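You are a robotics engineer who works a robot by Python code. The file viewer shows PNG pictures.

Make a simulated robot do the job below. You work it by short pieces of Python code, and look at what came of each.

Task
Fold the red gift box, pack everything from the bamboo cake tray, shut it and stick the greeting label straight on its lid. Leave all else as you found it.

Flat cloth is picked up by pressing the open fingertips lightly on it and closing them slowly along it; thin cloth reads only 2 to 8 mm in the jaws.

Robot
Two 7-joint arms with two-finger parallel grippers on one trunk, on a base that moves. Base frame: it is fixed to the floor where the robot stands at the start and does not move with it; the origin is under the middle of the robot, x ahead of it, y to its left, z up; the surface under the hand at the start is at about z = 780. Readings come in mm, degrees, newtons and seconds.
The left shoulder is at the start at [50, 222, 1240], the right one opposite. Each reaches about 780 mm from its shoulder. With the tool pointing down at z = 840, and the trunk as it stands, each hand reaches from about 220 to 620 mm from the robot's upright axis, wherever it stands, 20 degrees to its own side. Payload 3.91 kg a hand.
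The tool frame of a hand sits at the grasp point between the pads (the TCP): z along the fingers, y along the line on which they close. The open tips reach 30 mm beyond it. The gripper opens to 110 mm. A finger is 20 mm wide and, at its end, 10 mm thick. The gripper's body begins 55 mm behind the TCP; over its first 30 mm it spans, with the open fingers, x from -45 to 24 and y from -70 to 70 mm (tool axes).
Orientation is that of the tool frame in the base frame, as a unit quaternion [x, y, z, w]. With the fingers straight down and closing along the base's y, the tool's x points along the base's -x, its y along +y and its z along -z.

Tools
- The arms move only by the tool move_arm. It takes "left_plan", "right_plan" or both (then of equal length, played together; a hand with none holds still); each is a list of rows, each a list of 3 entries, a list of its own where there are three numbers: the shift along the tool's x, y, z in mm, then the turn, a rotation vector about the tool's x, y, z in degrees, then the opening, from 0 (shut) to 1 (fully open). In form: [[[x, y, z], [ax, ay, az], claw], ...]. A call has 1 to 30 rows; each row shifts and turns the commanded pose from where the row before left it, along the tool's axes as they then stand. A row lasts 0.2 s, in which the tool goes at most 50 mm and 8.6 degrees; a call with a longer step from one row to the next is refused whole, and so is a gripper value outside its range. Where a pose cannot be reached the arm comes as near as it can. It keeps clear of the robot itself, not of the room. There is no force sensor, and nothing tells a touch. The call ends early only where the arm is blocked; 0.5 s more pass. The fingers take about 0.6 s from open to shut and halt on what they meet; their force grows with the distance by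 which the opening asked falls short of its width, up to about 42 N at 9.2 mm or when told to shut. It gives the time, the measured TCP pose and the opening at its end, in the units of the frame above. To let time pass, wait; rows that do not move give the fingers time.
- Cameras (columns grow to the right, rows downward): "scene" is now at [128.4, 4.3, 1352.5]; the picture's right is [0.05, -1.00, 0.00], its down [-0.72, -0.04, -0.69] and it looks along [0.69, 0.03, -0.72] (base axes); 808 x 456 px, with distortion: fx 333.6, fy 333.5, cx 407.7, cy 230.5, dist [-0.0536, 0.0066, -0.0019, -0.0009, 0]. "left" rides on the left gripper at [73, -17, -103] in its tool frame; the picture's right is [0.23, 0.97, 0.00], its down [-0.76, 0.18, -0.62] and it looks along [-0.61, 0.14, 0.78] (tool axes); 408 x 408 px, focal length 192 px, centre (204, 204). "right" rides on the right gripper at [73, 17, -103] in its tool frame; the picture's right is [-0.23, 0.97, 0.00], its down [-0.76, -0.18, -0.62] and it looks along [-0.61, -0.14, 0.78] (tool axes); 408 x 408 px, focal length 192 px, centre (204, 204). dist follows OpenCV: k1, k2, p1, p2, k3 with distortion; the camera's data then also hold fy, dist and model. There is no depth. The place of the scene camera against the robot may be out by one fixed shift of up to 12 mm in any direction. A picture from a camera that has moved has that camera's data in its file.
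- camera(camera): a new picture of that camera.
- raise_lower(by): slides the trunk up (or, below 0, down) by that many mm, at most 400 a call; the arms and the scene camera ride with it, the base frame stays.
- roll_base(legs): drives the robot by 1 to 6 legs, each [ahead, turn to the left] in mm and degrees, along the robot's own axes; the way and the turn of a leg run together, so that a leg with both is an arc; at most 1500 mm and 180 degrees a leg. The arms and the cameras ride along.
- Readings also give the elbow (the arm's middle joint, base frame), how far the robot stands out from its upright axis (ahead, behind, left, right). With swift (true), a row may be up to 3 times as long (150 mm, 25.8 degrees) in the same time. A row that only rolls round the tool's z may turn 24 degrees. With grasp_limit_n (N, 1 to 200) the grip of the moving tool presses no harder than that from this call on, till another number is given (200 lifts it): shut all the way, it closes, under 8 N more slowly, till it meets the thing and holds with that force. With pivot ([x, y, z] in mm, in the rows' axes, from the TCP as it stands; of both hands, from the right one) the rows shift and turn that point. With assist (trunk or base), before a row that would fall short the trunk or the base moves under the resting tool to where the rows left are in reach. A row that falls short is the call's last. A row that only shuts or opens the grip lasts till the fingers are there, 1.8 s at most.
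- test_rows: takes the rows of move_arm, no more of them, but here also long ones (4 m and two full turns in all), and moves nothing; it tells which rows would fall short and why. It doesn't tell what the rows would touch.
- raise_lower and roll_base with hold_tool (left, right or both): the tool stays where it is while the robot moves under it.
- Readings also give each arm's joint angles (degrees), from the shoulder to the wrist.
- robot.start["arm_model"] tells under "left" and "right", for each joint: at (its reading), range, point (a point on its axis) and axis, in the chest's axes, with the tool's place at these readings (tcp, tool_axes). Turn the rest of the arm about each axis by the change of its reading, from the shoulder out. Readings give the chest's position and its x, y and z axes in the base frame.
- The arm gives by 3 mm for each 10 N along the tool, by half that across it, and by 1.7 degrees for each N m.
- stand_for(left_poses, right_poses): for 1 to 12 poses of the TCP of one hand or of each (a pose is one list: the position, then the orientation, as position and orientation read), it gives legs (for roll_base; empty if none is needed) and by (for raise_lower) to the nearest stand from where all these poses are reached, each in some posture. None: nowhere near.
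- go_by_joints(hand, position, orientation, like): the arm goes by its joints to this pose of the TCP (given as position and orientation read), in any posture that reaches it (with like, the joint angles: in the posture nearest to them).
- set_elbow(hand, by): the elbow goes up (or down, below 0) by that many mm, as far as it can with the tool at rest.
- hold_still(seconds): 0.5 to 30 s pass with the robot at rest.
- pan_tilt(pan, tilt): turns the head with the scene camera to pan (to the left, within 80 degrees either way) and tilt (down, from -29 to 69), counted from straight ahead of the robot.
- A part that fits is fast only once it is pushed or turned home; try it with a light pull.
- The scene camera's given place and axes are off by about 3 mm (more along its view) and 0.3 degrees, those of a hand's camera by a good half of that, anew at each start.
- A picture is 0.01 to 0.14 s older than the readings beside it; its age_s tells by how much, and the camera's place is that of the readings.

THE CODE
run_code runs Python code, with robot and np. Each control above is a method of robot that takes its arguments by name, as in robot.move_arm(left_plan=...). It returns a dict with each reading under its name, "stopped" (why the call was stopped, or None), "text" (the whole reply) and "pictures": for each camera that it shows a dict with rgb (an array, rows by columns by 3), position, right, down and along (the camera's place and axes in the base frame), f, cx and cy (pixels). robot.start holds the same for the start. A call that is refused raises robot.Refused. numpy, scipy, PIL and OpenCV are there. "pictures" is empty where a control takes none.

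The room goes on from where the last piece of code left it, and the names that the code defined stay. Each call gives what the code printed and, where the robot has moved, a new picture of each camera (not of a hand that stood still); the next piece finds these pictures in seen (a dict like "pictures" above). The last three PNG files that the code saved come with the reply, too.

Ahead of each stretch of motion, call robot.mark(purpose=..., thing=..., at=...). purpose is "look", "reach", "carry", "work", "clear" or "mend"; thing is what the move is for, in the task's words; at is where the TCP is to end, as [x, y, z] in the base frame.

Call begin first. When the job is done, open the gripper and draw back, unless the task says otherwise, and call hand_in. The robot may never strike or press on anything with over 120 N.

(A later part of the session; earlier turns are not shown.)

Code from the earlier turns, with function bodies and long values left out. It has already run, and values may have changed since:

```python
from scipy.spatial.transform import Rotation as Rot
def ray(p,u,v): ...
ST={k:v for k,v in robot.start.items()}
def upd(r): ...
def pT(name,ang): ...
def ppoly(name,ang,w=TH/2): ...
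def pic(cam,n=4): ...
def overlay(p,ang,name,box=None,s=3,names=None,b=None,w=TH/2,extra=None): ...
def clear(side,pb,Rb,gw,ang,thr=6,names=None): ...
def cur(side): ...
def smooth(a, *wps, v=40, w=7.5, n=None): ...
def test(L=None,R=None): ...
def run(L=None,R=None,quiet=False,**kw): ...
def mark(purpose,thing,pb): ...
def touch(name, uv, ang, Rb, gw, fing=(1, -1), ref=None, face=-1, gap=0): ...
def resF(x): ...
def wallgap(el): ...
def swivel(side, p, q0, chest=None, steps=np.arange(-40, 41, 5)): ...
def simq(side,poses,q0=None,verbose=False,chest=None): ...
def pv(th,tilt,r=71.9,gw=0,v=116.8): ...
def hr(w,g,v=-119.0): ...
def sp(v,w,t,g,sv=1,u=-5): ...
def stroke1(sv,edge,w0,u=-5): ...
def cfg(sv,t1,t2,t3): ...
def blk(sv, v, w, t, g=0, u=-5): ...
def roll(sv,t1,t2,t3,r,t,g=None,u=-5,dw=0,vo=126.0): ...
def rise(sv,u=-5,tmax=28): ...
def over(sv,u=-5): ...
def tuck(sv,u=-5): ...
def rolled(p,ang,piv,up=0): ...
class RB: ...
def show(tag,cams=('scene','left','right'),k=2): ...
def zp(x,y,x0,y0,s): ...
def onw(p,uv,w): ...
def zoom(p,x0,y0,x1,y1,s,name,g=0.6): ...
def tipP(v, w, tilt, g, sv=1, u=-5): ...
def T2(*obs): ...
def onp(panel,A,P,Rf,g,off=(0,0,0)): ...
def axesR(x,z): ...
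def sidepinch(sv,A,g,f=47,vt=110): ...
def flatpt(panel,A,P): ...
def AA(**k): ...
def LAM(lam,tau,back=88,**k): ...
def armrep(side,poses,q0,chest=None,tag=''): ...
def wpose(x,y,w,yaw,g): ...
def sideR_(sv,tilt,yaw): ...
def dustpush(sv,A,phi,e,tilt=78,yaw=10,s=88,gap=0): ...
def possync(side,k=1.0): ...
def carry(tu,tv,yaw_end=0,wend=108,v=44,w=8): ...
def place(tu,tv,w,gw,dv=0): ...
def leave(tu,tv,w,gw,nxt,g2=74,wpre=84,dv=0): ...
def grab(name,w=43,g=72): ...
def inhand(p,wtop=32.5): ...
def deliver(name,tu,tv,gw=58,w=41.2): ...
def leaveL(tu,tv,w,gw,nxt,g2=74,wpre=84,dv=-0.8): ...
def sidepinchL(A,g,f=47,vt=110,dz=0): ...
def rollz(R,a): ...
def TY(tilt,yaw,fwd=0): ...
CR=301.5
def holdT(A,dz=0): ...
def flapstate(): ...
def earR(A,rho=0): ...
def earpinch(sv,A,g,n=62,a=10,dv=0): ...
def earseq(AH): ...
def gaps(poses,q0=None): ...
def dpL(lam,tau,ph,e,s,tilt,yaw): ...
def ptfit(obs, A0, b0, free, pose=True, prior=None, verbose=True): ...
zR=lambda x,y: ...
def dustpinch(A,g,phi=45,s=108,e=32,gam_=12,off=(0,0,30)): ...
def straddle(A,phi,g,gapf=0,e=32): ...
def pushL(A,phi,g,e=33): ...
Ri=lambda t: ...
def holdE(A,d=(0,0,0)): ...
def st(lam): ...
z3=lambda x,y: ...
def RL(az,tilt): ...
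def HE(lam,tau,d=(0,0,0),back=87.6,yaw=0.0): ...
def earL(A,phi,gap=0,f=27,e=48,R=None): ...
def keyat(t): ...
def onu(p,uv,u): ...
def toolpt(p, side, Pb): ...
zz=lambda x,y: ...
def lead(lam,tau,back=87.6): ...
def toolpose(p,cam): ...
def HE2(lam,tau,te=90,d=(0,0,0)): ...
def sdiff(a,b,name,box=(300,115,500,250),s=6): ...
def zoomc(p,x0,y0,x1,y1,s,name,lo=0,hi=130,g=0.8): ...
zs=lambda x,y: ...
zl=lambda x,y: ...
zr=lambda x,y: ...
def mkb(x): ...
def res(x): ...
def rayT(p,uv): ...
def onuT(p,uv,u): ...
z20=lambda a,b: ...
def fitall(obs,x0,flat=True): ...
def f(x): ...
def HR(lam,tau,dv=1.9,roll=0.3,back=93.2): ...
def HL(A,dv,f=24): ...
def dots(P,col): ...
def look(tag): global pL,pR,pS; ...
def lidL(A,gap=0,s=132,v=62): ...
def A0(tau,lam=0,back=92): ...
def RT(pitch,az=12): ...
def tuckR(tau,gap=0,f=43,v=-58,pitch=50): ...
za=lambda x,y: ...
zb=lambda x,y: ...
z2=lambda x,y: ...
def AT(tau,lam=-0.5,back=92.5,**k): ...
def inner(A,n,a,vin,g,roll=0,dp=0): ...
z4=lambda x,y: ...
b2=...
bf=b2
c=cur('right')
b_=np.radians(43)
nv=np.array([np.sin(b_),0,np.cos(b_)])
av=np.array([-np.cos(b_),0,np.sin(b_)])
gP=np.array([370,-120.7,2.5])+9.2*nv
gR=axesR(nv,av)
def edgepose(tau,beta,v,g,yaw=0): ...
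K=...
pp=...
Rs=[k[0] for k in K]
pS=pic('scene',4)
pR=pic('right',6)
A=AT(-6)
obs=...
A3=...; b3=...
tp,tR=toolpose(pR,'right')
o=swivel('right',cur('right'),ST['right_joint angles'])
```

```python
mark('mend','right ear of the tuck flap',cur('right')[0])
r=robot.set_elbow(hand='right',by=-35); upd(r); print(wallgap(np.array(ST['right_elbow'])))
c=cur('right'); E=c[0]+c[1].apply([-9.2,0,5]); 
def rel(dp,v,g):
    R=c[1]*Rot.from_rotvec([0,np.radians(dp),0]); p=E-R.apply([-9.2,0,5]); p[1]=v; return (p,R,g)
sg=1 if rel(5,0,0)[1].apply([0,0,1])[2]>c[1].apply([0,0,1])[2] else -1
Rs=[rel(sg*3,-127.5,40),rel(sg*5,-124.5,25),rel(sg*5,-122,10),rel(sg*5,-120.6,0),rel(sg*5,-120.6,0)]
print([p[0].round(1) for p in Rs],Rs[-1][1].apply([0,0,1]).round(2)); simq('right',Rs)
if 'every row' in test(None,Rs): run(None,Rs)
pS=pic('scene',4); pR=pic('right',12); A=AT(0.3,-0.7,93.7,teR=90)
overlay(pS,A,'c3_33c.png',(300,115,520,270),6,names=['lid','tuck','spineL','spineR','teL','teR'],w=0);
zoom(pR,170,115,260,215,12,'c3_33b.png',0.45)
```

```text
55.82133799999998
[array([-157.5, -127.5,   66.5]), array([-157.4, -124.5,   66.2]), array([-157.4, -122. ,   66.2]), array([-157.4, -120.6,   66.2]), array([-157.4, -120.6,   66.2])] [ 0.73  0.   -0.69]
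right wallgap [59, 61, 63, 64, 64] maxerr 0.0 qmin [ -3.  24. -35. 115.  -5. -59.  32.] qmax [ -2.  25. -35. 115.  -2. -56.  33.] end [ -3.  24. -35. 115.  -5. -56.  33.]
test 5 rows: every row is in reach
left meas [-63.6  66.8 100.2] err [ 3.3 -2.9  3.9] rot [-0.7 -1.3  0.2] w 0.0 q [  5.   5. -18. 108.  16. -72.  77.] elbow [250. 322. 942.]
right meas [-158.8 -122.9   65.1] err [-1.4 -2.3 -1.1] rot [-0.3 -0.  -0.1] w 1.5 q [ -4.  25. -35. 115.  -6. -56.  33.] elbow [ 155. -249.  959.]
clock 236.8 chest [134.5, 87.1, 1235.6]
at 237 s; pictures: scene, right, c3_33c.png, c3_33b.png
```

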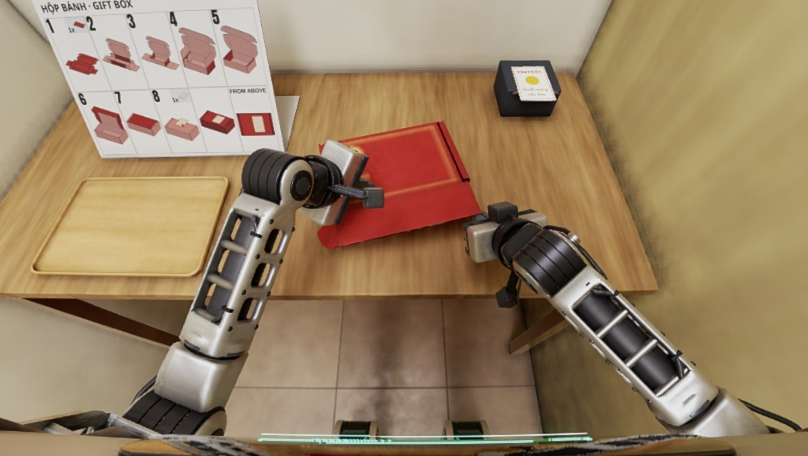

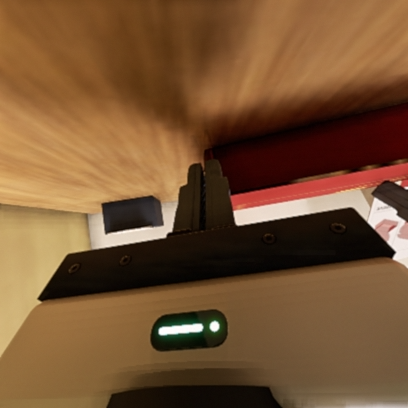

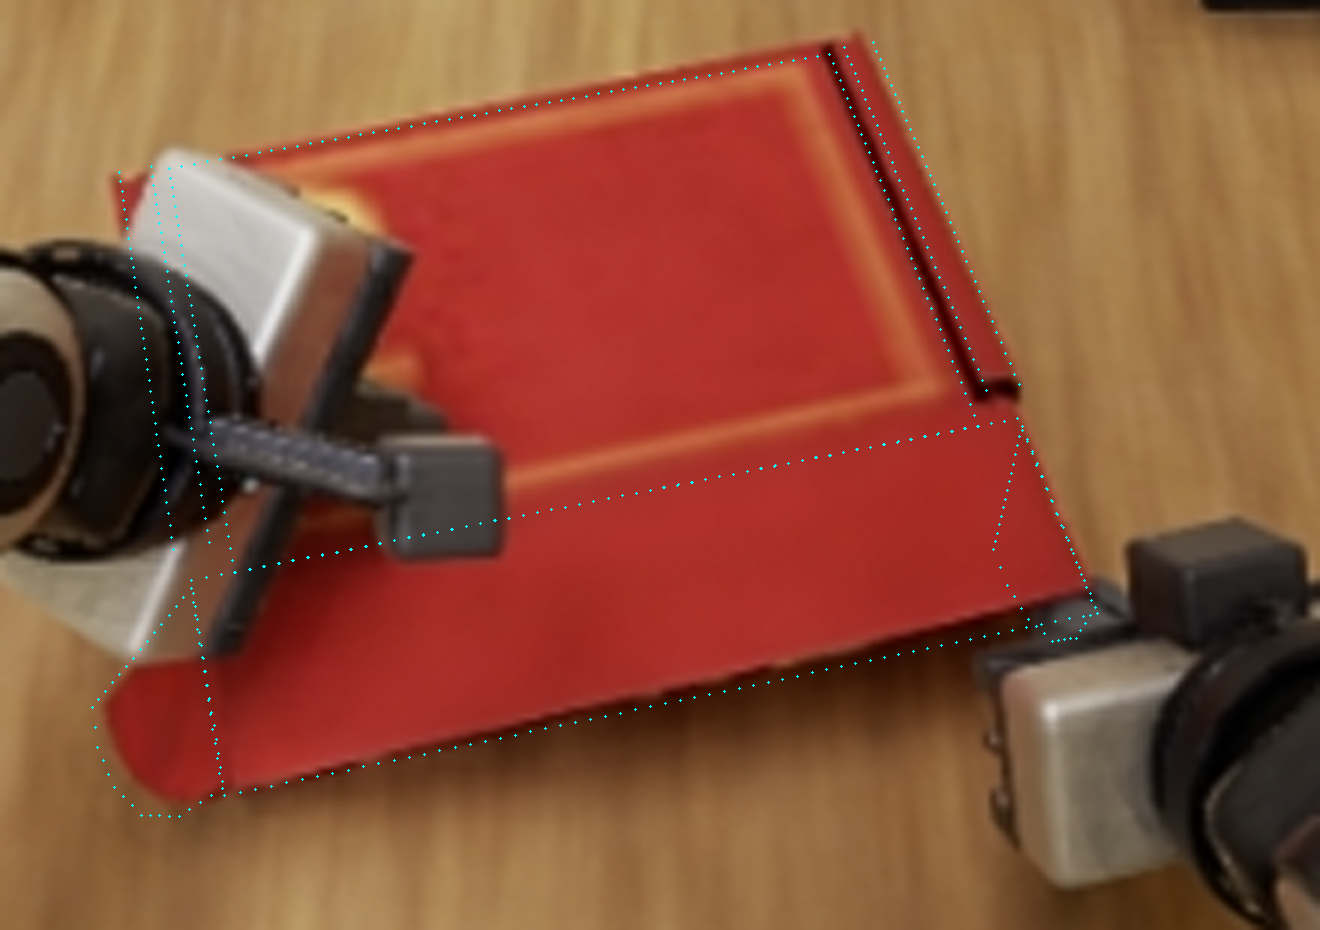

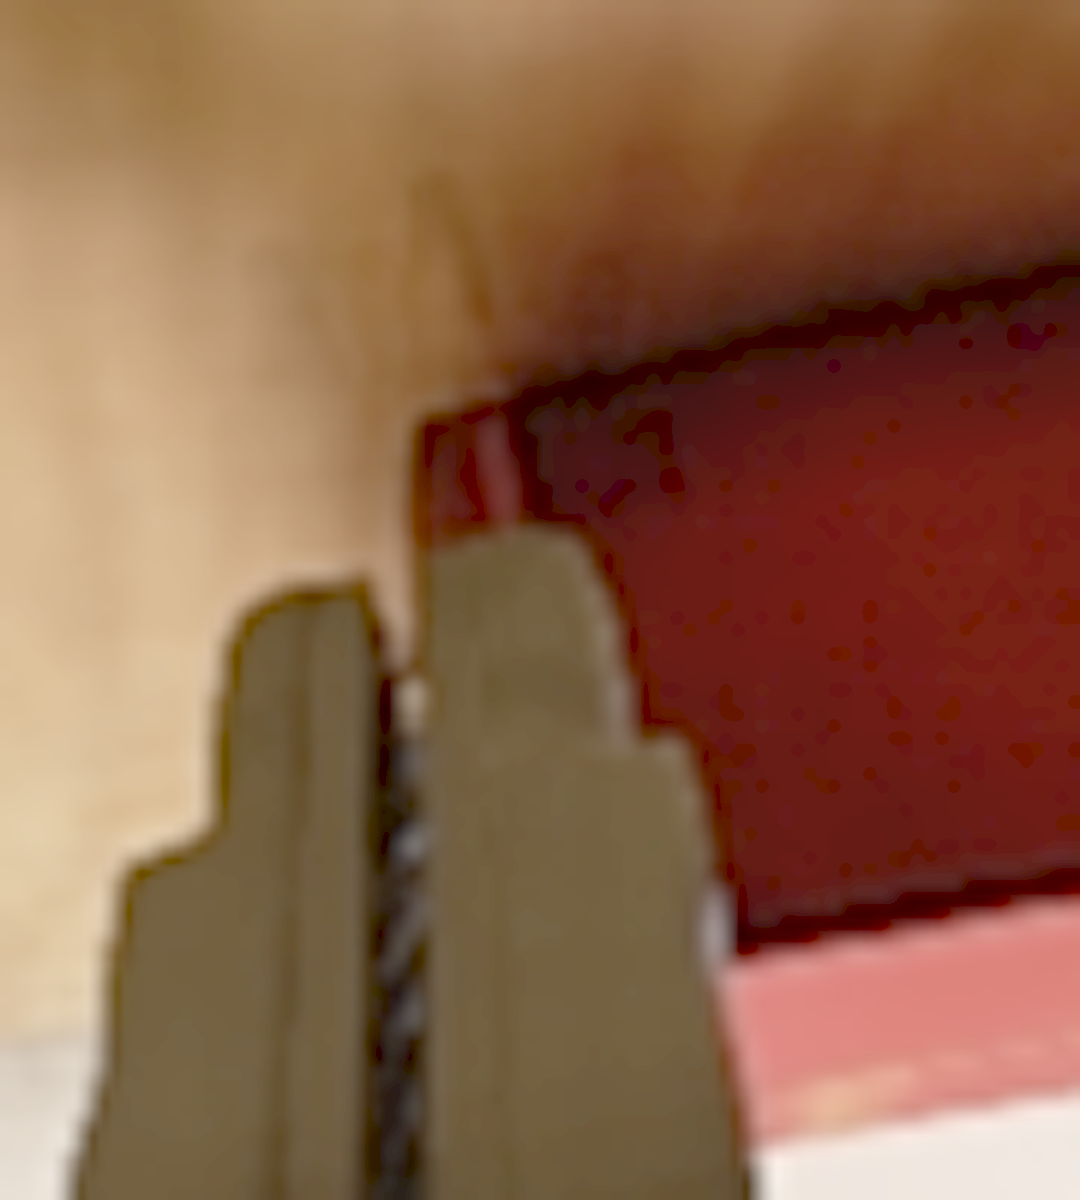

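```python
zq=lambda x,y: zp(x,y,170,115,12)
pL=pic('left',6); zoom(pL,0,0,408,300,3,'c3_34a.png',0.8); zoom(pR,200,80,408,240,6,'c3_34b.png',0.5)
obs=[(pS,'sideL',(78,194,0),zs(110,177)),(pS,'sideR',(78,-194,0),zs(860,32)),(pS,'sideR',(-78,-194,0),zs(1020,383)),(pS,'tuck',(301.5,-121.5,0),zs(1020,403)),(pS,'lid',(144,-109,0),zs(820,44)),(pS,'tuck',(370,121.5,0),zs(232,797)),(pS,'tuck',(370,-121.5,0),zs(1092,588))]
b3,A3=ptfit(obs,AT(1),bf,['back','lid','tuck'],prior=lambda A:[(A['back']+A['lid']-180.6)*2,(A['back']-93.5)*0.5])
tp,tR=toolpose(pR,'right')
print('edge',tR.inv().apply(bf.B(b3.W(flatpt('tuck',A3,[370,-115,2.5])))-tp).round(1))
print('ear outline in tool',tR.inv().apply(bf.B(b3.W(ppoly('teR',dict(A3,teR=90))))-tp).round(1))
overlay(dict(pR,rgb=(255*(pR['rgb']/255)**0.5).astype('uint8')),dict(A3,teR=90),'c3_34c.png',(170,115,300,225),10,names=['front','tuck','teR','sideR'],w=1.25,b=b3);
```

```text
[ 4.400e-01  1.320e+00  1.400e+00  9.231e+01  8.825e+01 -7.000e-02] [[-0.8, -0.8], [0.1, -0.6], [0.8, 0.3], [-0.7, -0.0], [-0.8, -0.0], [-0.1, -0.4], [1.4, 0.9]]
edge [-6.7  5.9  7. ]
ear outline in tool [[-53.6   2.3  53.9]
 [ -7.6   2.5  94.1]
 [  1.9   2.1  83.5]
 [  9.    1.7  66.7]
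 [ 10.8   1.2  46.9]
 [  4.4   0.9  26.2]
 [ -9.4   0.7   8. ]]
at 237 s; pictures: c3_34a.png, c3_34b.png, c3_34c.png
```

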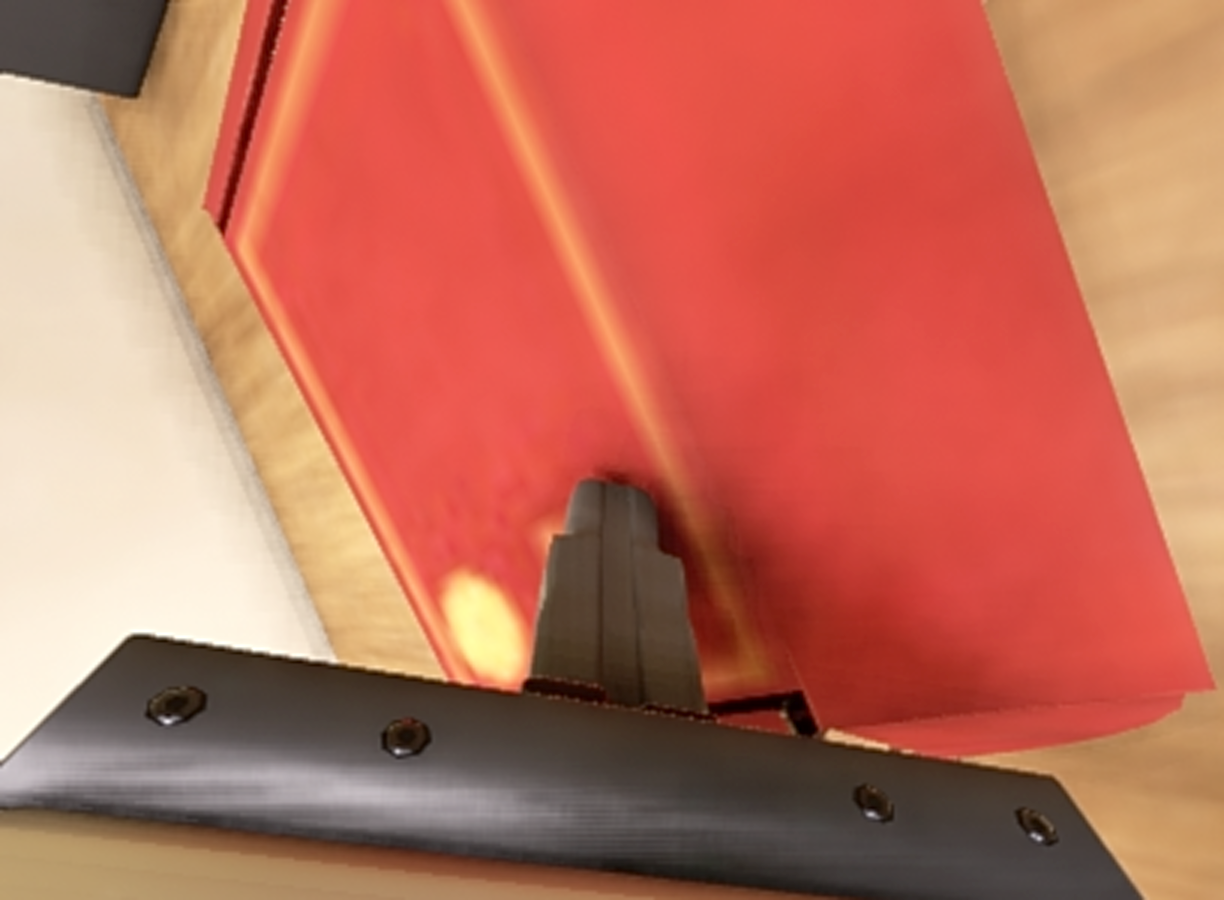

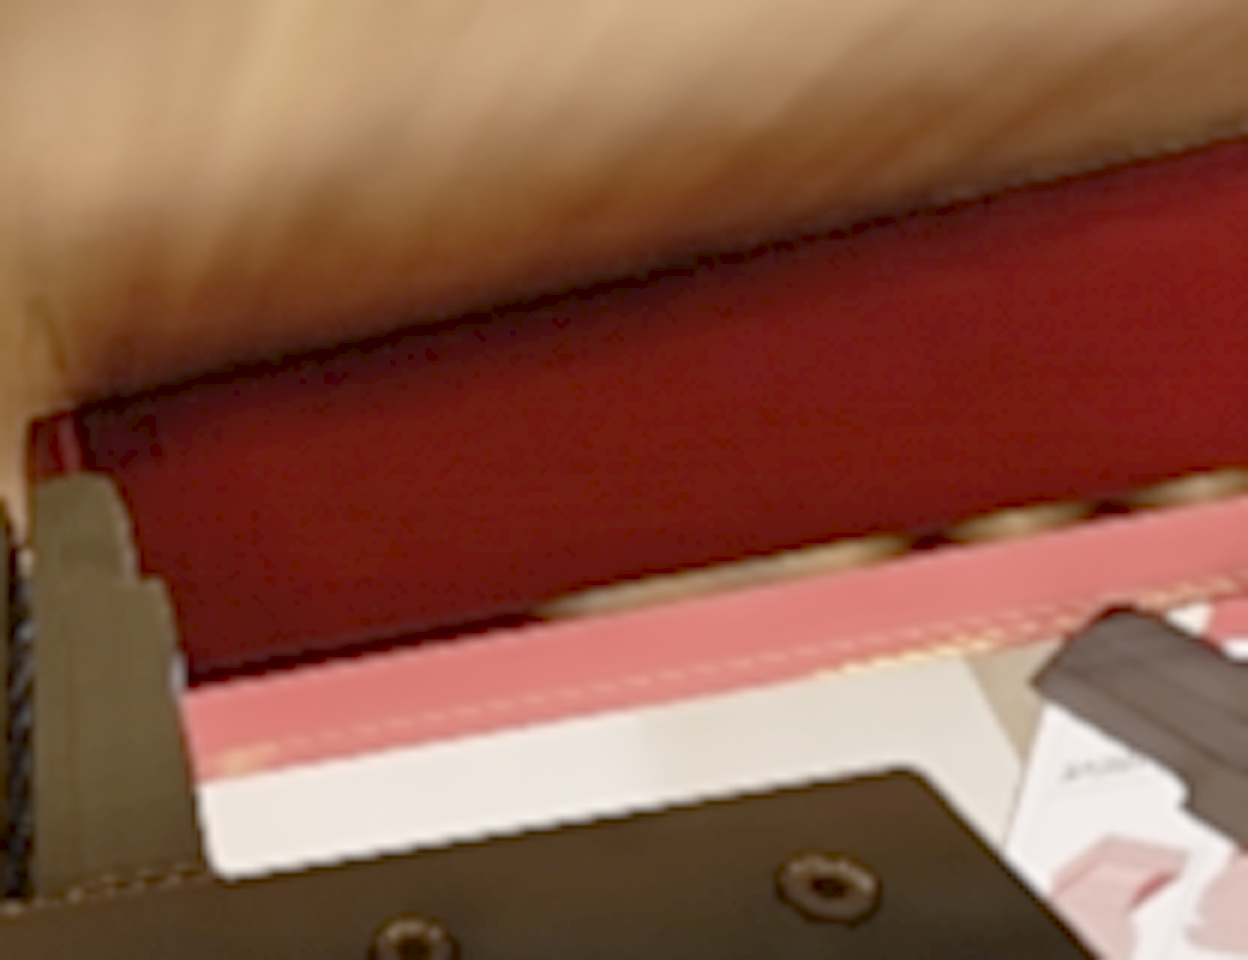

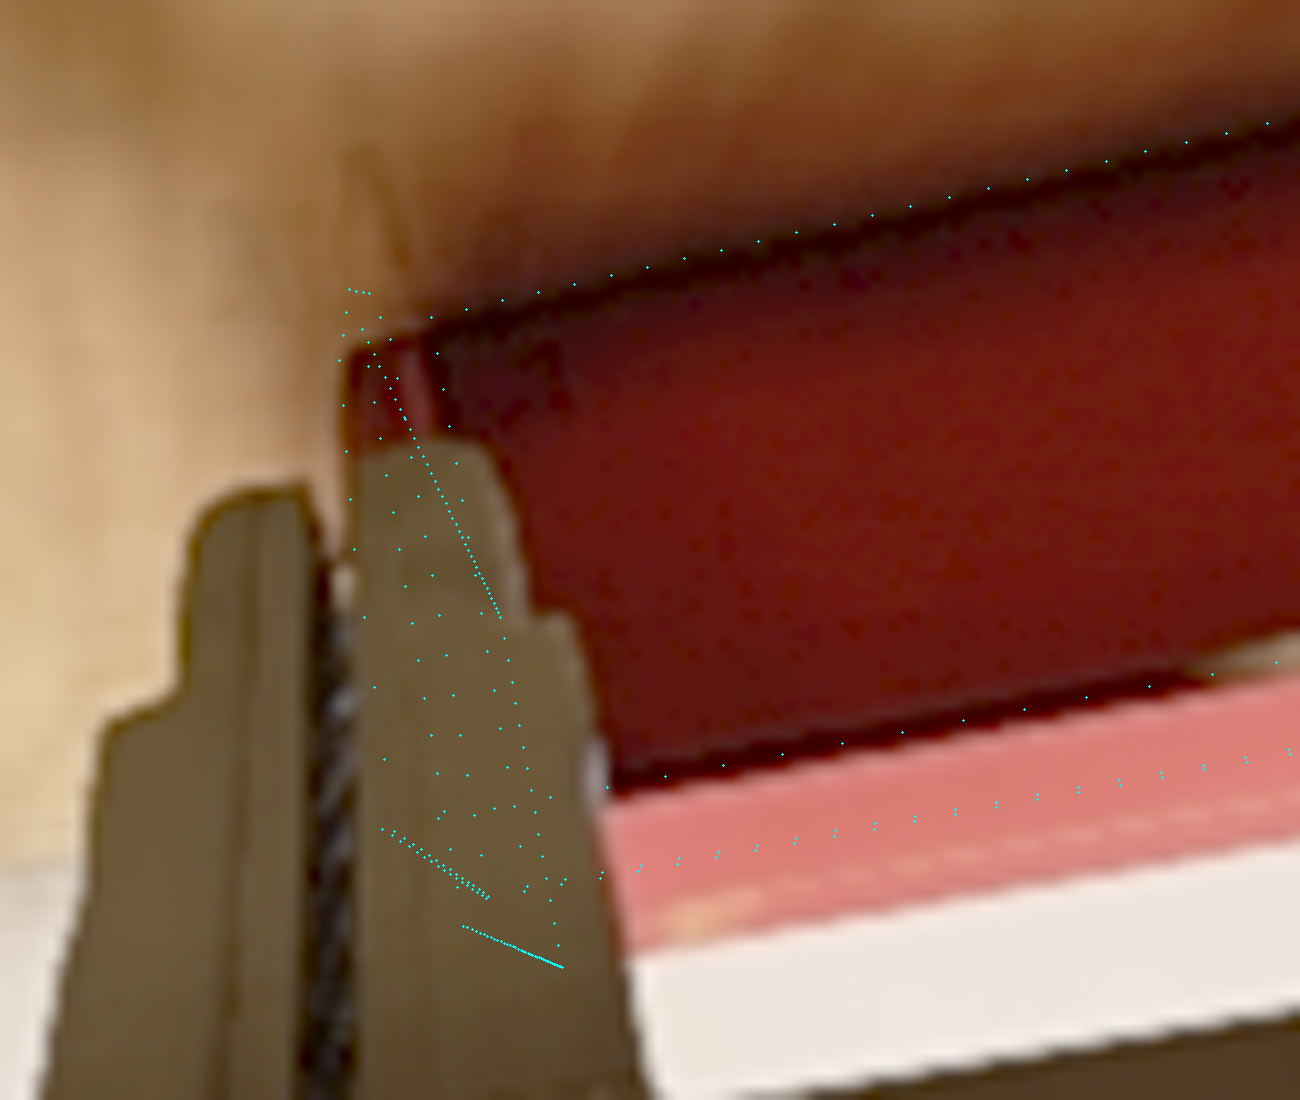

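```python
bf=b3; c=cur('right'); Rp,t=pT('tuck',A3)
gP=Rp.T@(c[0]-t); gR=Rot.from_matrix(Rp.T)*Rot.from_euler('z',1.4,degrees=True)*c[1]
print(gP.round(1),gR.as_matrix().round(3),c[0].round(1),tp.round(1))
gx,gz=gR.apply([1,0,0]),gR.apply([0,0,1]); gx[1]=0; gz[1]=0; gR=axesR(gx,gz); gv=gP[1]
def HR(lam,tau,dv=0,roll=0,back=92.4,yaw=0):
    A=LAM(lam,tau,back,dustL=88,teR=90,teL=50,front=86); p=holdE(A,(0,dv,0)); Ra,ta=pT('teR',A); Rb_,tb=pT('teR',dict(A,teR=90+roll)); M=Rb_@Ra.T
    return (M@(p[0]-ta)+tb,Rot.from_euler('z',yaw,degrees=True)*Rot.from_matrix(M)*p[1],0),A
for lam,tau in ((9,7),(9,15),(9,22),(9,26),(8,26)):
    p,A=HR(lam,tau); print(lam,tau,p[0].round(),lead(lam,tau,92.4),clear('right',*p,A,thr=30,names=['front']))
RE=RL(35,25)
def earL(A,phi,gap=0,f=27,e=46,R=None): 
    A=dict(A,teL=phi); return touch('teL',(CR+f,120.5+e),A,R or RE,0,gap=gap),A
A9=HR(9,7)[1]; cl=cur('left')
W1=(cl[0]+[-4,12,30],cl[1],0); W3=earL(A9,50,gap=14,e=44)[0]
W2=(np.array([-100,150,135.]),cl[1]*Rot.from_rotvec((cl[1].inv()*RE).as_rotvec()*0.6),0)
Ls=smooth(cl,W1,W2,W3,v=30,w=7.5); n=len(Ls); Rs=[]
for i in range(n):
    t=np.clip((i+1-2)/(n-3),0,1); p,A=HR(-0.56+9.56*t,7*t,back=92.3,yaw=-1.4*(1-t)); Rs.append(p); print(Ls[i][0].round(),clear('left',*Ls[i],A,thr=12))
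for phi in (52,64,75,83): Ls.append(earL(A9,phi,e=45)[0])
Ls.append(HL(A9,1.8,f=26)); print(Ls[-1][0].round(1),clear('left',*Ls[-1],dict(A9,teL=88),thr=25))
simq('left',Ls); simq('right',Rs); t_=test(Ls,Rs)
```

```text
[ 380.1 -118.     2.1] [[ 0.695  0.    -0.719]
 [-0.     1.     0.   ]
 [ 0.719 -0.     0.695]] [-160.8 -118.    66.2] [-157.1 -123.2   65.8]
9 7 [-159. -118.   96.] (10.60753094624729, array([ -87.82896069, -120.5       ,   33.39416852])) []
9 15 [-158. -118.   85.] (7.320033523021165, array([ -79.36776377, -120.5       ,   32.9497707 ])) []
9 22 [-157. -118.   75.] (4.1763735739713, array([ -71.97539231, -120.5       ,   33.53071672])) []
9 26 [-155. -118.   70.] (2.364387107386302, array([ -67.80069683, -120.5       ,   34.26633845])) [('table', 'cam', 19.9)]
8 26 [-155. -118.   66.] (3.0071831398824815, array([ -67.16956859, -120.5       ,   31.79423344])) [('table', 'cam', 13.7)]
[-69.  80. 124.] []
[-76.  99. 131.] []
[-89. 128. 134.] []
[-101.  152.  135.] []
[-112.  169.  120.] []
[-122.  183.   92.] []
[-126.3  151.6   55.9] [('front', 'f-1', 24.9), ('feL', 'f-1', 24.9), ('sideL', 'f-1', 22.5), ('teL', 'f+1', 4.4), ('teL', 'F+1', 20.3), ('teL', 'f-1', 2.4), ('teL', 'F-1', 17.2)]
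left wallgap  maxerr 0.0 qmin [-30.   7. -17. 113.  17. -80.  67.] qmax [  5.  14.  -4. 128.  28. -20.  78.] end [-28.  10.  -9. 113.  25. -20.  67.]
right wallgap [64, 64, 62, 60, 59, 59] maxerr 0.0 qmin [ -3.  24. -35. 115.  -6. -65.  30.] qmax [  0.  26. -35. 120.   1. -56.  33.] end [  0.  26. -35. 120.   1. -65.  30.]
test 11 rows: every row is in reach
at 237 s; pictures: scene
```

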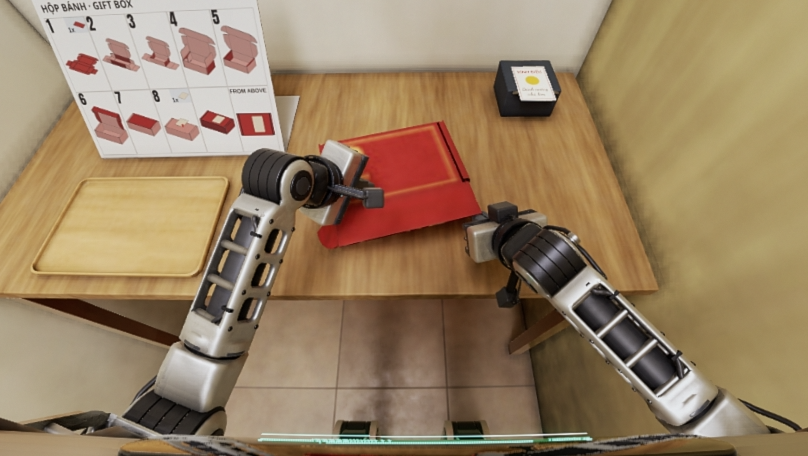

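```python
mark('mend','left ear of the tuck flap',Ls[-1][0]); run(Ls,Rs)
def look2(tag,A):
    global pL,pR,pS
    pL=pic('left',16); pR=pic('right',16); pS=pic('scene',6)
    overlay(dict(pL,rgb=(255*(pL['rgb']/255)**0.6).astype('uint8')),dict(A,teL=90),tag+'a.png',(110,120,250,185),10,names=['sideL','teL'],w=0)
    zoom(pR,185,125,235,185,18,tag+'b.png',0.45)
look2('c3_35',A9); overlay(pS,dict(A9,teL=90),'c3_35c.png',(300,105,520,260),6,names=['lid','tuck','spineL','spineR'],w=0);
```

```text
left meas [-124.5  149.7   56. ] err [ 1.7 -1.9  0.1] rot [-0.2 -0.7  0.2] w 0.0 q [-27.  10. -10. 112.  23. -19.  68.] elbow [ 88. 364. 966.]
right meas [-160.2 -117.6   94.8] err [-1.4  0.4 -0.8] rot [-0.2 -0.4 -0.2] w 1.5 q [ -0.  25. -35. 119.  -0. -64.  30.] elbow [ 173. -258.  964.]
clock 240.1 chest [134.2, 86.4, 1237.9]
at 240 s; pictures: scene, right, left, c3_35a.png, c3_35b.png, c3_35c.png
```

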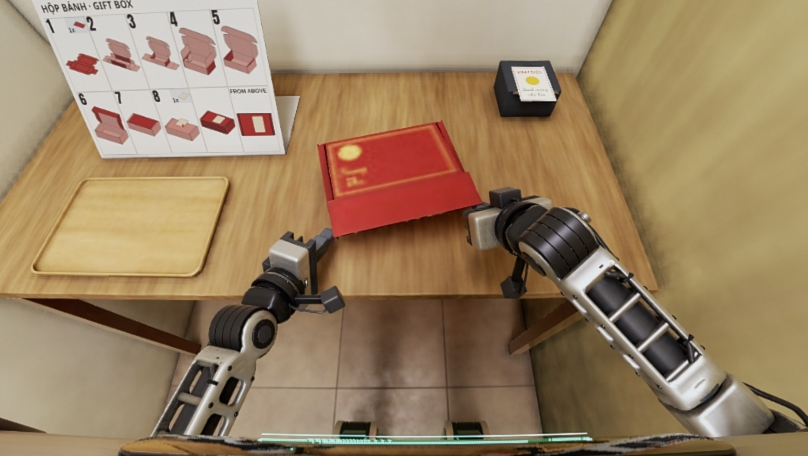

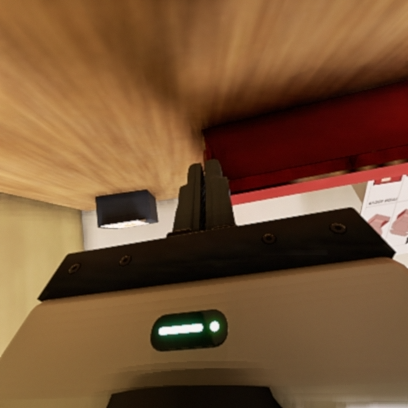

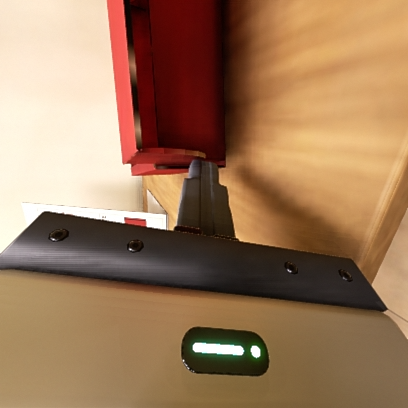

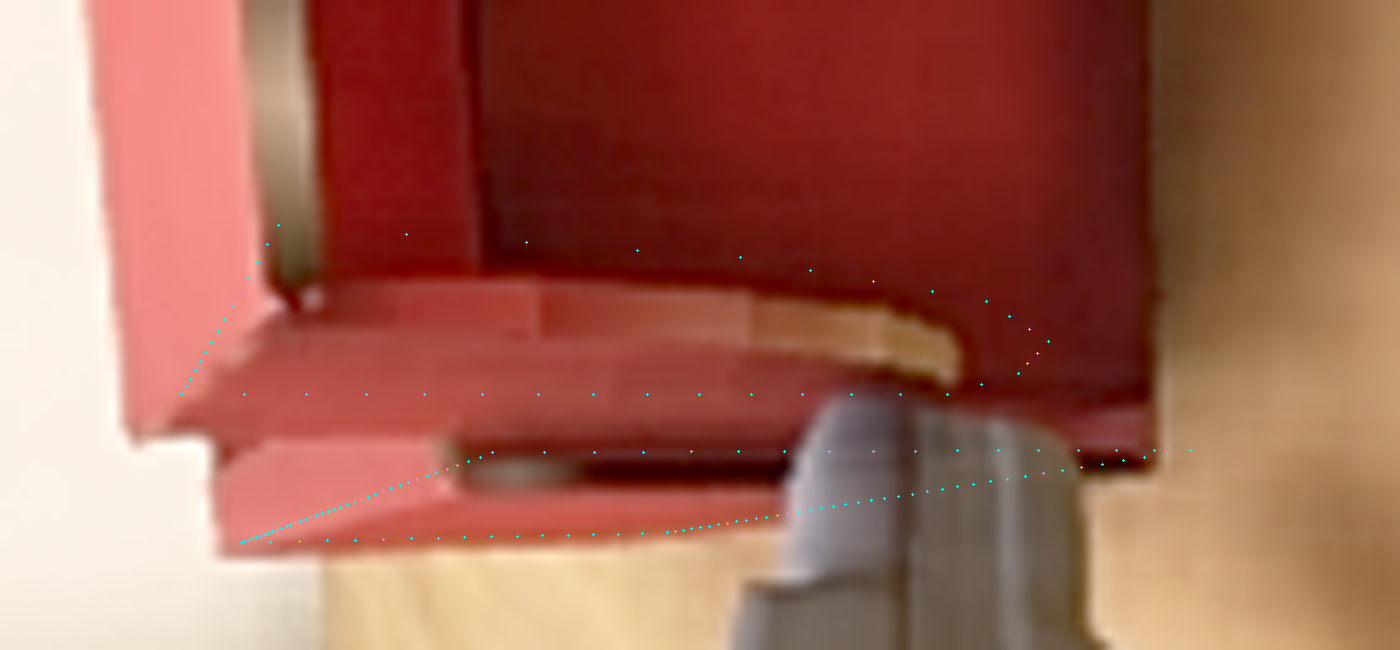

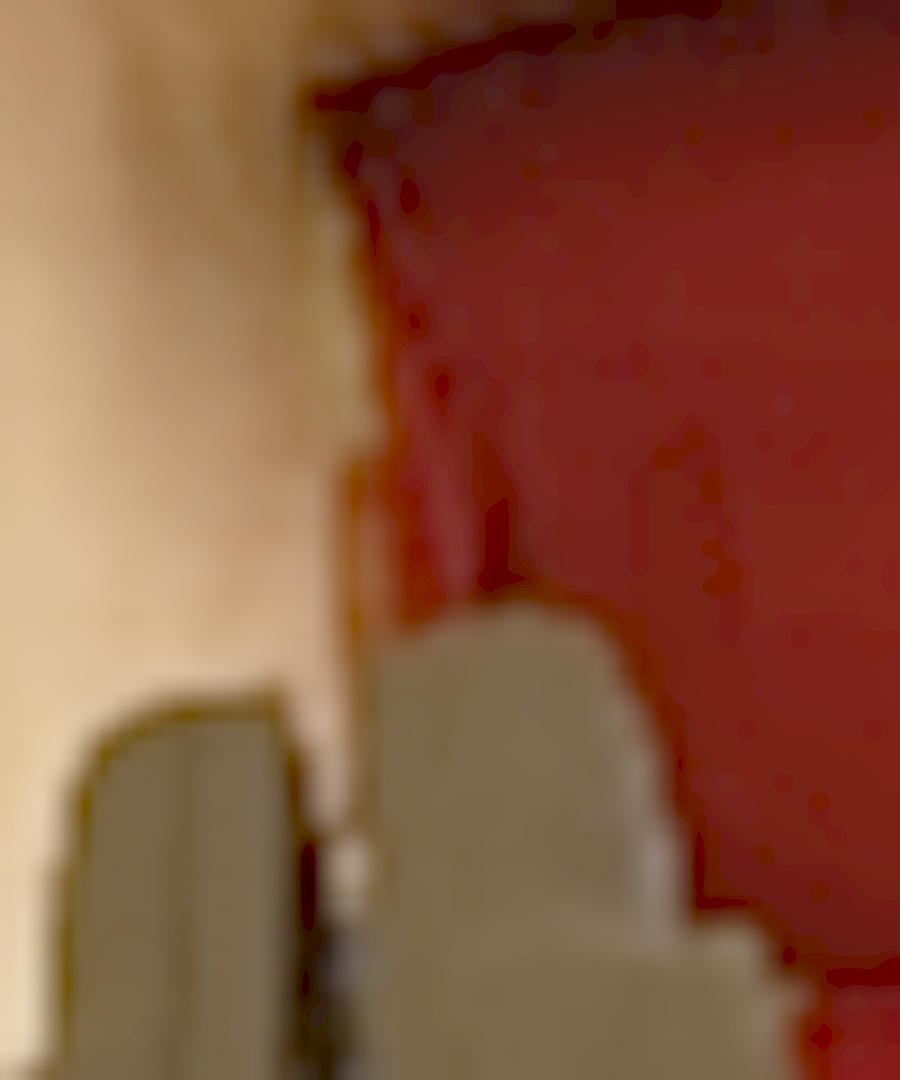

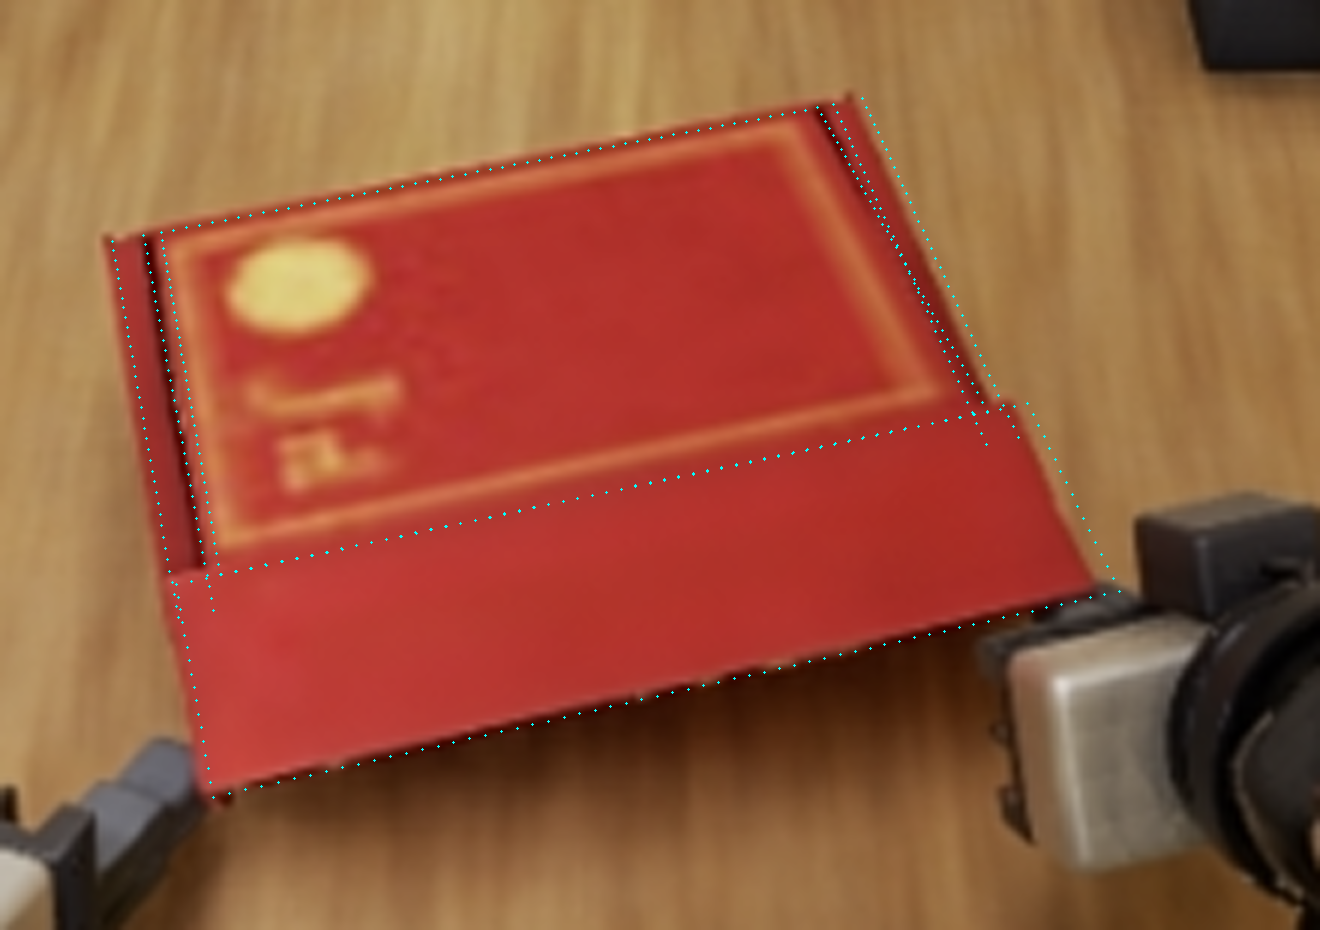

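```python
zt=lambda x,y: zp(x,y,110,120,10); zs2=lambda x,y: zp(x,y,300,105,6)
obsS=[(pS,'sideL',(78,194,0),zs2(103,235)),(pS,'sideR',(78,-194,0),zs2(852,92)),(pS,'tuck',(301.5,-121.5,0),zs2(1012,403)),(pS,'tuck',(301.5,121.5,0),zs2(165,577)),(pS,'lid',(144,-109,0),zs2(812,105)),(pS,'lid',(144,109,0),zs2(152,232)),(pS,'tuck',(370,121.5,0),zs2(208,802))]
obsL=[(pL,'tuck',(301.5,121.5,0),zt(132,445)),(pL,'tuck',(370,121.5,0),zt(272,297)),(pL,'sideL',(-78,194,0),zt(457,492)),(pL,'sideL',(-78,123.5,0),zt(1155,470)),(pL,'sideL',(78,194,0),zt(222,555))]
obsR=[(pR,'sideR',(-78,-123.5,0),zr(302,92))]
b4,A4=ptfit(obsS+obsL+obsR,A9,bf,['back','lid','tuck'],prior=lambda A:[(A['back']-92.5)*0.3]); print(180-A4['back']-A4['lid'],lead(180-A4['back']-A4['lid'],A4['tuck'],A4['back']))
def rayb(p,uv,b):
    c,r=ray(p,uv[0],uv[1]); return b.B(c),b.R.inv().apply(r)
def oncyl(p,uv,b,A,R):
    c,r=rayb(p,uv,b); Rp,t=pT('tuck',A); c=Rp.T@(c-t)-[CR,0,1.25]; r=Rp.T@r
    a_=r[0]**2+r[2]**2; b_=c[0]*r[0]+c[2]*r[2]; c_=c[0]**2+c[2]**2-R*R; d=b_*b_-a_*c_
    return c+r*(-b_-np.sqrt(max(d,0)))/a_
def onub(p,uv,b,u):
    c,r=rayb(p,uv,b); return c+r*(u-c[0])/r[0]
for xy in ((325,325),(325,283),(540,337),(540,280),(752,343),(752,292),(885,360),(885,308)): print(xy,oncyl(pL,zt(*xy),b4,A4,65.5).round(1))
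print('lead',onub(pL,zt(440,436),b4,-85.5).round(1),onub(pL,zt(175,430),b4,-83).round(1))
print('wall',[onub(pL,zt(*xy),b4,-78).round(1) for xy in ((520,458),(520,490),(750,455),(750,487),(1120,445),(1120,470))])
a=pR['rgb'].astype(float)
for y in (136,140,144,148,152,156): print(y,a[y,200:216,0].round().astype(int),a[y,200:216,1].round().astype(int))
```

```text
[ 4.86  2.44 -0.31 95.98 74.2  10.1 ] [[-0.8, -2.1], [0.0, -1.5], [1.4, -0.6], [-0.7, 0.2], [-0.3, 0.4], [0.2, -0.4], [-1.7, -1.0], [0.3, -0.9], [0.2, -0.5], [1.0, 0.1], [1.2, 1.3], [0.9, 0.2], [-0.4, -1.5]]
9.82875486040507 (13.670981016798018, array([ -89.29643145, -120.5       ,   35.07137563]))
(325, 325) [ 65.5 122.4   1.3]
(325, 283) [ 65.5 120.6   1.5]
(540, 337) [ 64.5 122.6  11.5]
(540, 280) [ 64.4 119.9  11.7]
(752, 343) [ 61.  122.1  24. ]
(752, 292) [ 60.9 119.5  24.1]
(885, 360) [ 55.9 122.2  34.2]
(885, 308) [ 55.7 119.3  34.4]
lead [-85.5 121.6  74.4] [-83.  121.   93.9]
wall [array([-78. , 122.8,  66.1]), array([-78. , 125.5,  66.3]), array([-78. , 122.7,  45.1]), array([-78. , 125.5,  45.3]), array([-78. , 121.8,   5.8]), array([-78. , 124.3,   5.9])]
136 [64 57 56 51 36 28 29 27 29 31 34 35 36 37 39 40] [32 27 28 23  8  0  3  0  1  2  2  2  2  2  2  2]
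140 [78 74 78 78 60 46 42 42 43 43 44 45 46 48 49 48] [42 39 44 43 23  7  2  2  4  3  3  3  3  3  3  3]
144 [91 89 92 99 96 71 56 54 49 46 46 47 48 49 50 50] [50 50 53 60 56 26  7  4  3  3  3  3  3  3  3  3]
148 [103  96  96  94  94  82  65  61  59  51  48  46  46  49  51  50] [59 53 55 55 54 40 16  6  5  2  3  2  2  4  4  3]
152 [122 121 115  88  68  65  60  57  57  60  54  46  41  42  48  51] [74 74 67 38 15 11  5  2  2  6  4  2  1  1  4  4]
156 [145 144 134 100  80  81  68  56  55  57  59  43  30  32  37  43] [92 91 82 48 28 29 15  4  2  4  8  2  0  1  2  4]
at 240 s; pictures: none, as the robot has not moved
```

```python
tp,tR=toolpose(pR,'right'); tp4=b4.B(bf.W(tp)); tR4=b4.R.inv()*bf.R*tR
print('tool',tp4.round(1),'y axis',tR4.apply([0,1,0]).round(3))
for xy in ((203.2,152),(203.1,156),(205.8,156)): print('ear',xy,oncyl(pR,xy,b4,A4,62).round(1))
for nm,xy,u in (('wall in',(203.6,136),-78),('wall in',(204.1,140),-78),('wall in',(204.9,144),-78),('wall in',(205.6,148),-78),('corner',(210.4,152),-80.5),('corner',(211,156),-81)):
    P=onub(pR,xy,b4,u); print(nm,P.round(1),tR4.inv().apply(P-tp4).round(1))
c=cur('right'); print('cmd in b4',b4.B(bf.W(c[0])).round(1),b4.B(bf.W(cur('left')[0])).round(1))
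```

```text
tool [-163.5 -122.2   95.3] y axis [-0.003  1.    -0.001]
ear (203.2, 152) [  42.6 -122.7   45. ]
ear (203.1, 156) [  48.  -122.9   39.2]
ear (205.8, 156) [  48.6 -120.5   38.4]
wall in [ -78.  -124.    10.7] [ -2.1  -2.  120.3]
wall in [ -78.  -124.2   15.6] [ -5.6  -2.3 116.7]
wall in [ -78.  -124.1   20.7] [ -9.1  -2.1 113.1]
wall in [ -78.  -124.1   25.7] [-12.5  -2.1 109.6]
corner [ -80.5 -119.2   32.7] [-15.7   2.8 102.8]
corner [ -81.  -119.3   37.7] [-18.8   2.7  98.9]
cmd in b4 [-163.  -121.4   95.6] [-131.9  148.5   55.9]
at 240 s; pictures: none, as the robot has not moved
```

```python
bf=b4; A4=dict(A4,teL=90,teR=90)
Rp0,t0=pT('tuck',A4); cR0=cur('right'); cL0=cur('left')
def AD(dt,dl=0): return dict(A4,tuck=A4['tuck']+dt,lid=A4['lid']-dl)
def follow(c0,dt,dl=0,dv=0,rot=True,ref=(0,0,0)):
    Rp,t=pT('tuck',AD(dt,dl)); M=Rp@Rp0.T
    if rot: return (M@(c0[0]-t0)+t+[0,dv,0],Rot.from_matrix(M)*c0[1],c0[2])
    P=c0[0]+c0[1].apply(ref); return (M@(P-t0)+t+[0,dv,0]-c0[1].apply(ref),c0[1],c0[2])
fl=lambda dt,dl=0,dv=0: follow(cL0,dt,dl,dv,False,(10,-10,30))
fr=lambda dt,dl=0,dv=0: follow(cR0,dt,dl,dv)
print('left contact in ear',(pT('teL',A4)[0].T@(cL0[0]+cL0[1].apply([10,-10,30])-pT('teL',A4)[1])-[CR,120.5,0]).round(1))
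for dt in (6.5,14,19): print(fl(dt)[0].round(1),clear('left',*fl(dt),AD(dt),names=['sideL','front'],thr=20),fr(dt)[0].round(1),clear('right',*fr(dt),AD(dt),names=['front'],thr=25))
pS5=pS
mark('mend','ears of the tuck flap',fr(6.5)[0]); run([fl(3.2,dv=0.2),fl(6.5,dv=0.3)],[fr(3.2),fr(6.5)])
look2('c3_36',AD(6.5)); sdiff(pS,pS5,'c3_36c.png',(300,105,520,260))
a=pR['rgb'].astype(float)
for y in (136,140,144,148,152,156): print(y,a[y,200:216,0].round().astype(int),a[y,200:216,1].round().astype(int))
```

```text
left contact in ear [27.7 43.2 -0.6]
[-126.8  148.5   53.1] [] [-162.5 -121.4   86.7] []
[-120.6  148.5   50.6] [('sideL', 'f-1', 16.1), ('front', 'f-1', 18.7)] [-160.7 -121.4   76.5] []
[-116.3  148.5   49.3] [('sideL', 'f+1', 16.8), ('sideL', 'f-1', 12.5), ('front', 'f-1', 15.3)] [-158.8 -121.4   70. ] [('table', 'cam', 19.9)]
left meas [-125.2  146.6   52. ] err [ 1.6 -2.2 -1.1] rot [-0.3 -0.7  0.2] w 0.0 q [-26.  10. -10. 111.  24. -18.  69.] elbow [ 97. 361. 964.]
right meas [-162.  -121.5   84.3] err [ 0.6 -0.2 -2.4] rot [ 0.1 -0.  -0.2] w 1.5 q [ -5.  26. -34. 118.  -7. -54.  33.] elbow [ 154. -255.  963.]
clock 241.0 chest [134.4, 86.6, 1237.9]
136 [67 58 58 52 50 46 43 41 41 44 44 45 47 47 48 48] [33 25 22 10  5  2  3  2  3  4  3  3  3  3  3  3]
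140 [92 72 65 58 58 64 56 46 45 47 48 49 49 49 49 48] [53 37 29 15  6  6  3  0  2  4  4  3  3  3  3  2]
144 [109  95  74  68  61  63  73  71  57  47  46  46  47  48  47  47] [66 56 38 30 14  4  7  8  2  1  3  3  3  3  3  2]
148 [129 118  96  78  74  62  60  67  65  51  42  40  41  45  46  45] [81 73 56 41 35 15  5  6  7  2  1  2  2  3  3  2]
152 [135 134 128  87  52  51  51  48  44  40  34  30  28  33  39  43] [86 87 83 43  8  6  4  3  1  2  2  2  1  2  4  3]
156 [153 154 144 102  70  69  57  47  43  37  25  19  19  25  32  38] [102 104  96  55  23  22  10   3   3   3   0   0   0   1   3   3]
at 241 s; pictures: scene, right, left, c3_36a.png, c3_36b.png, c3_36c.png
```

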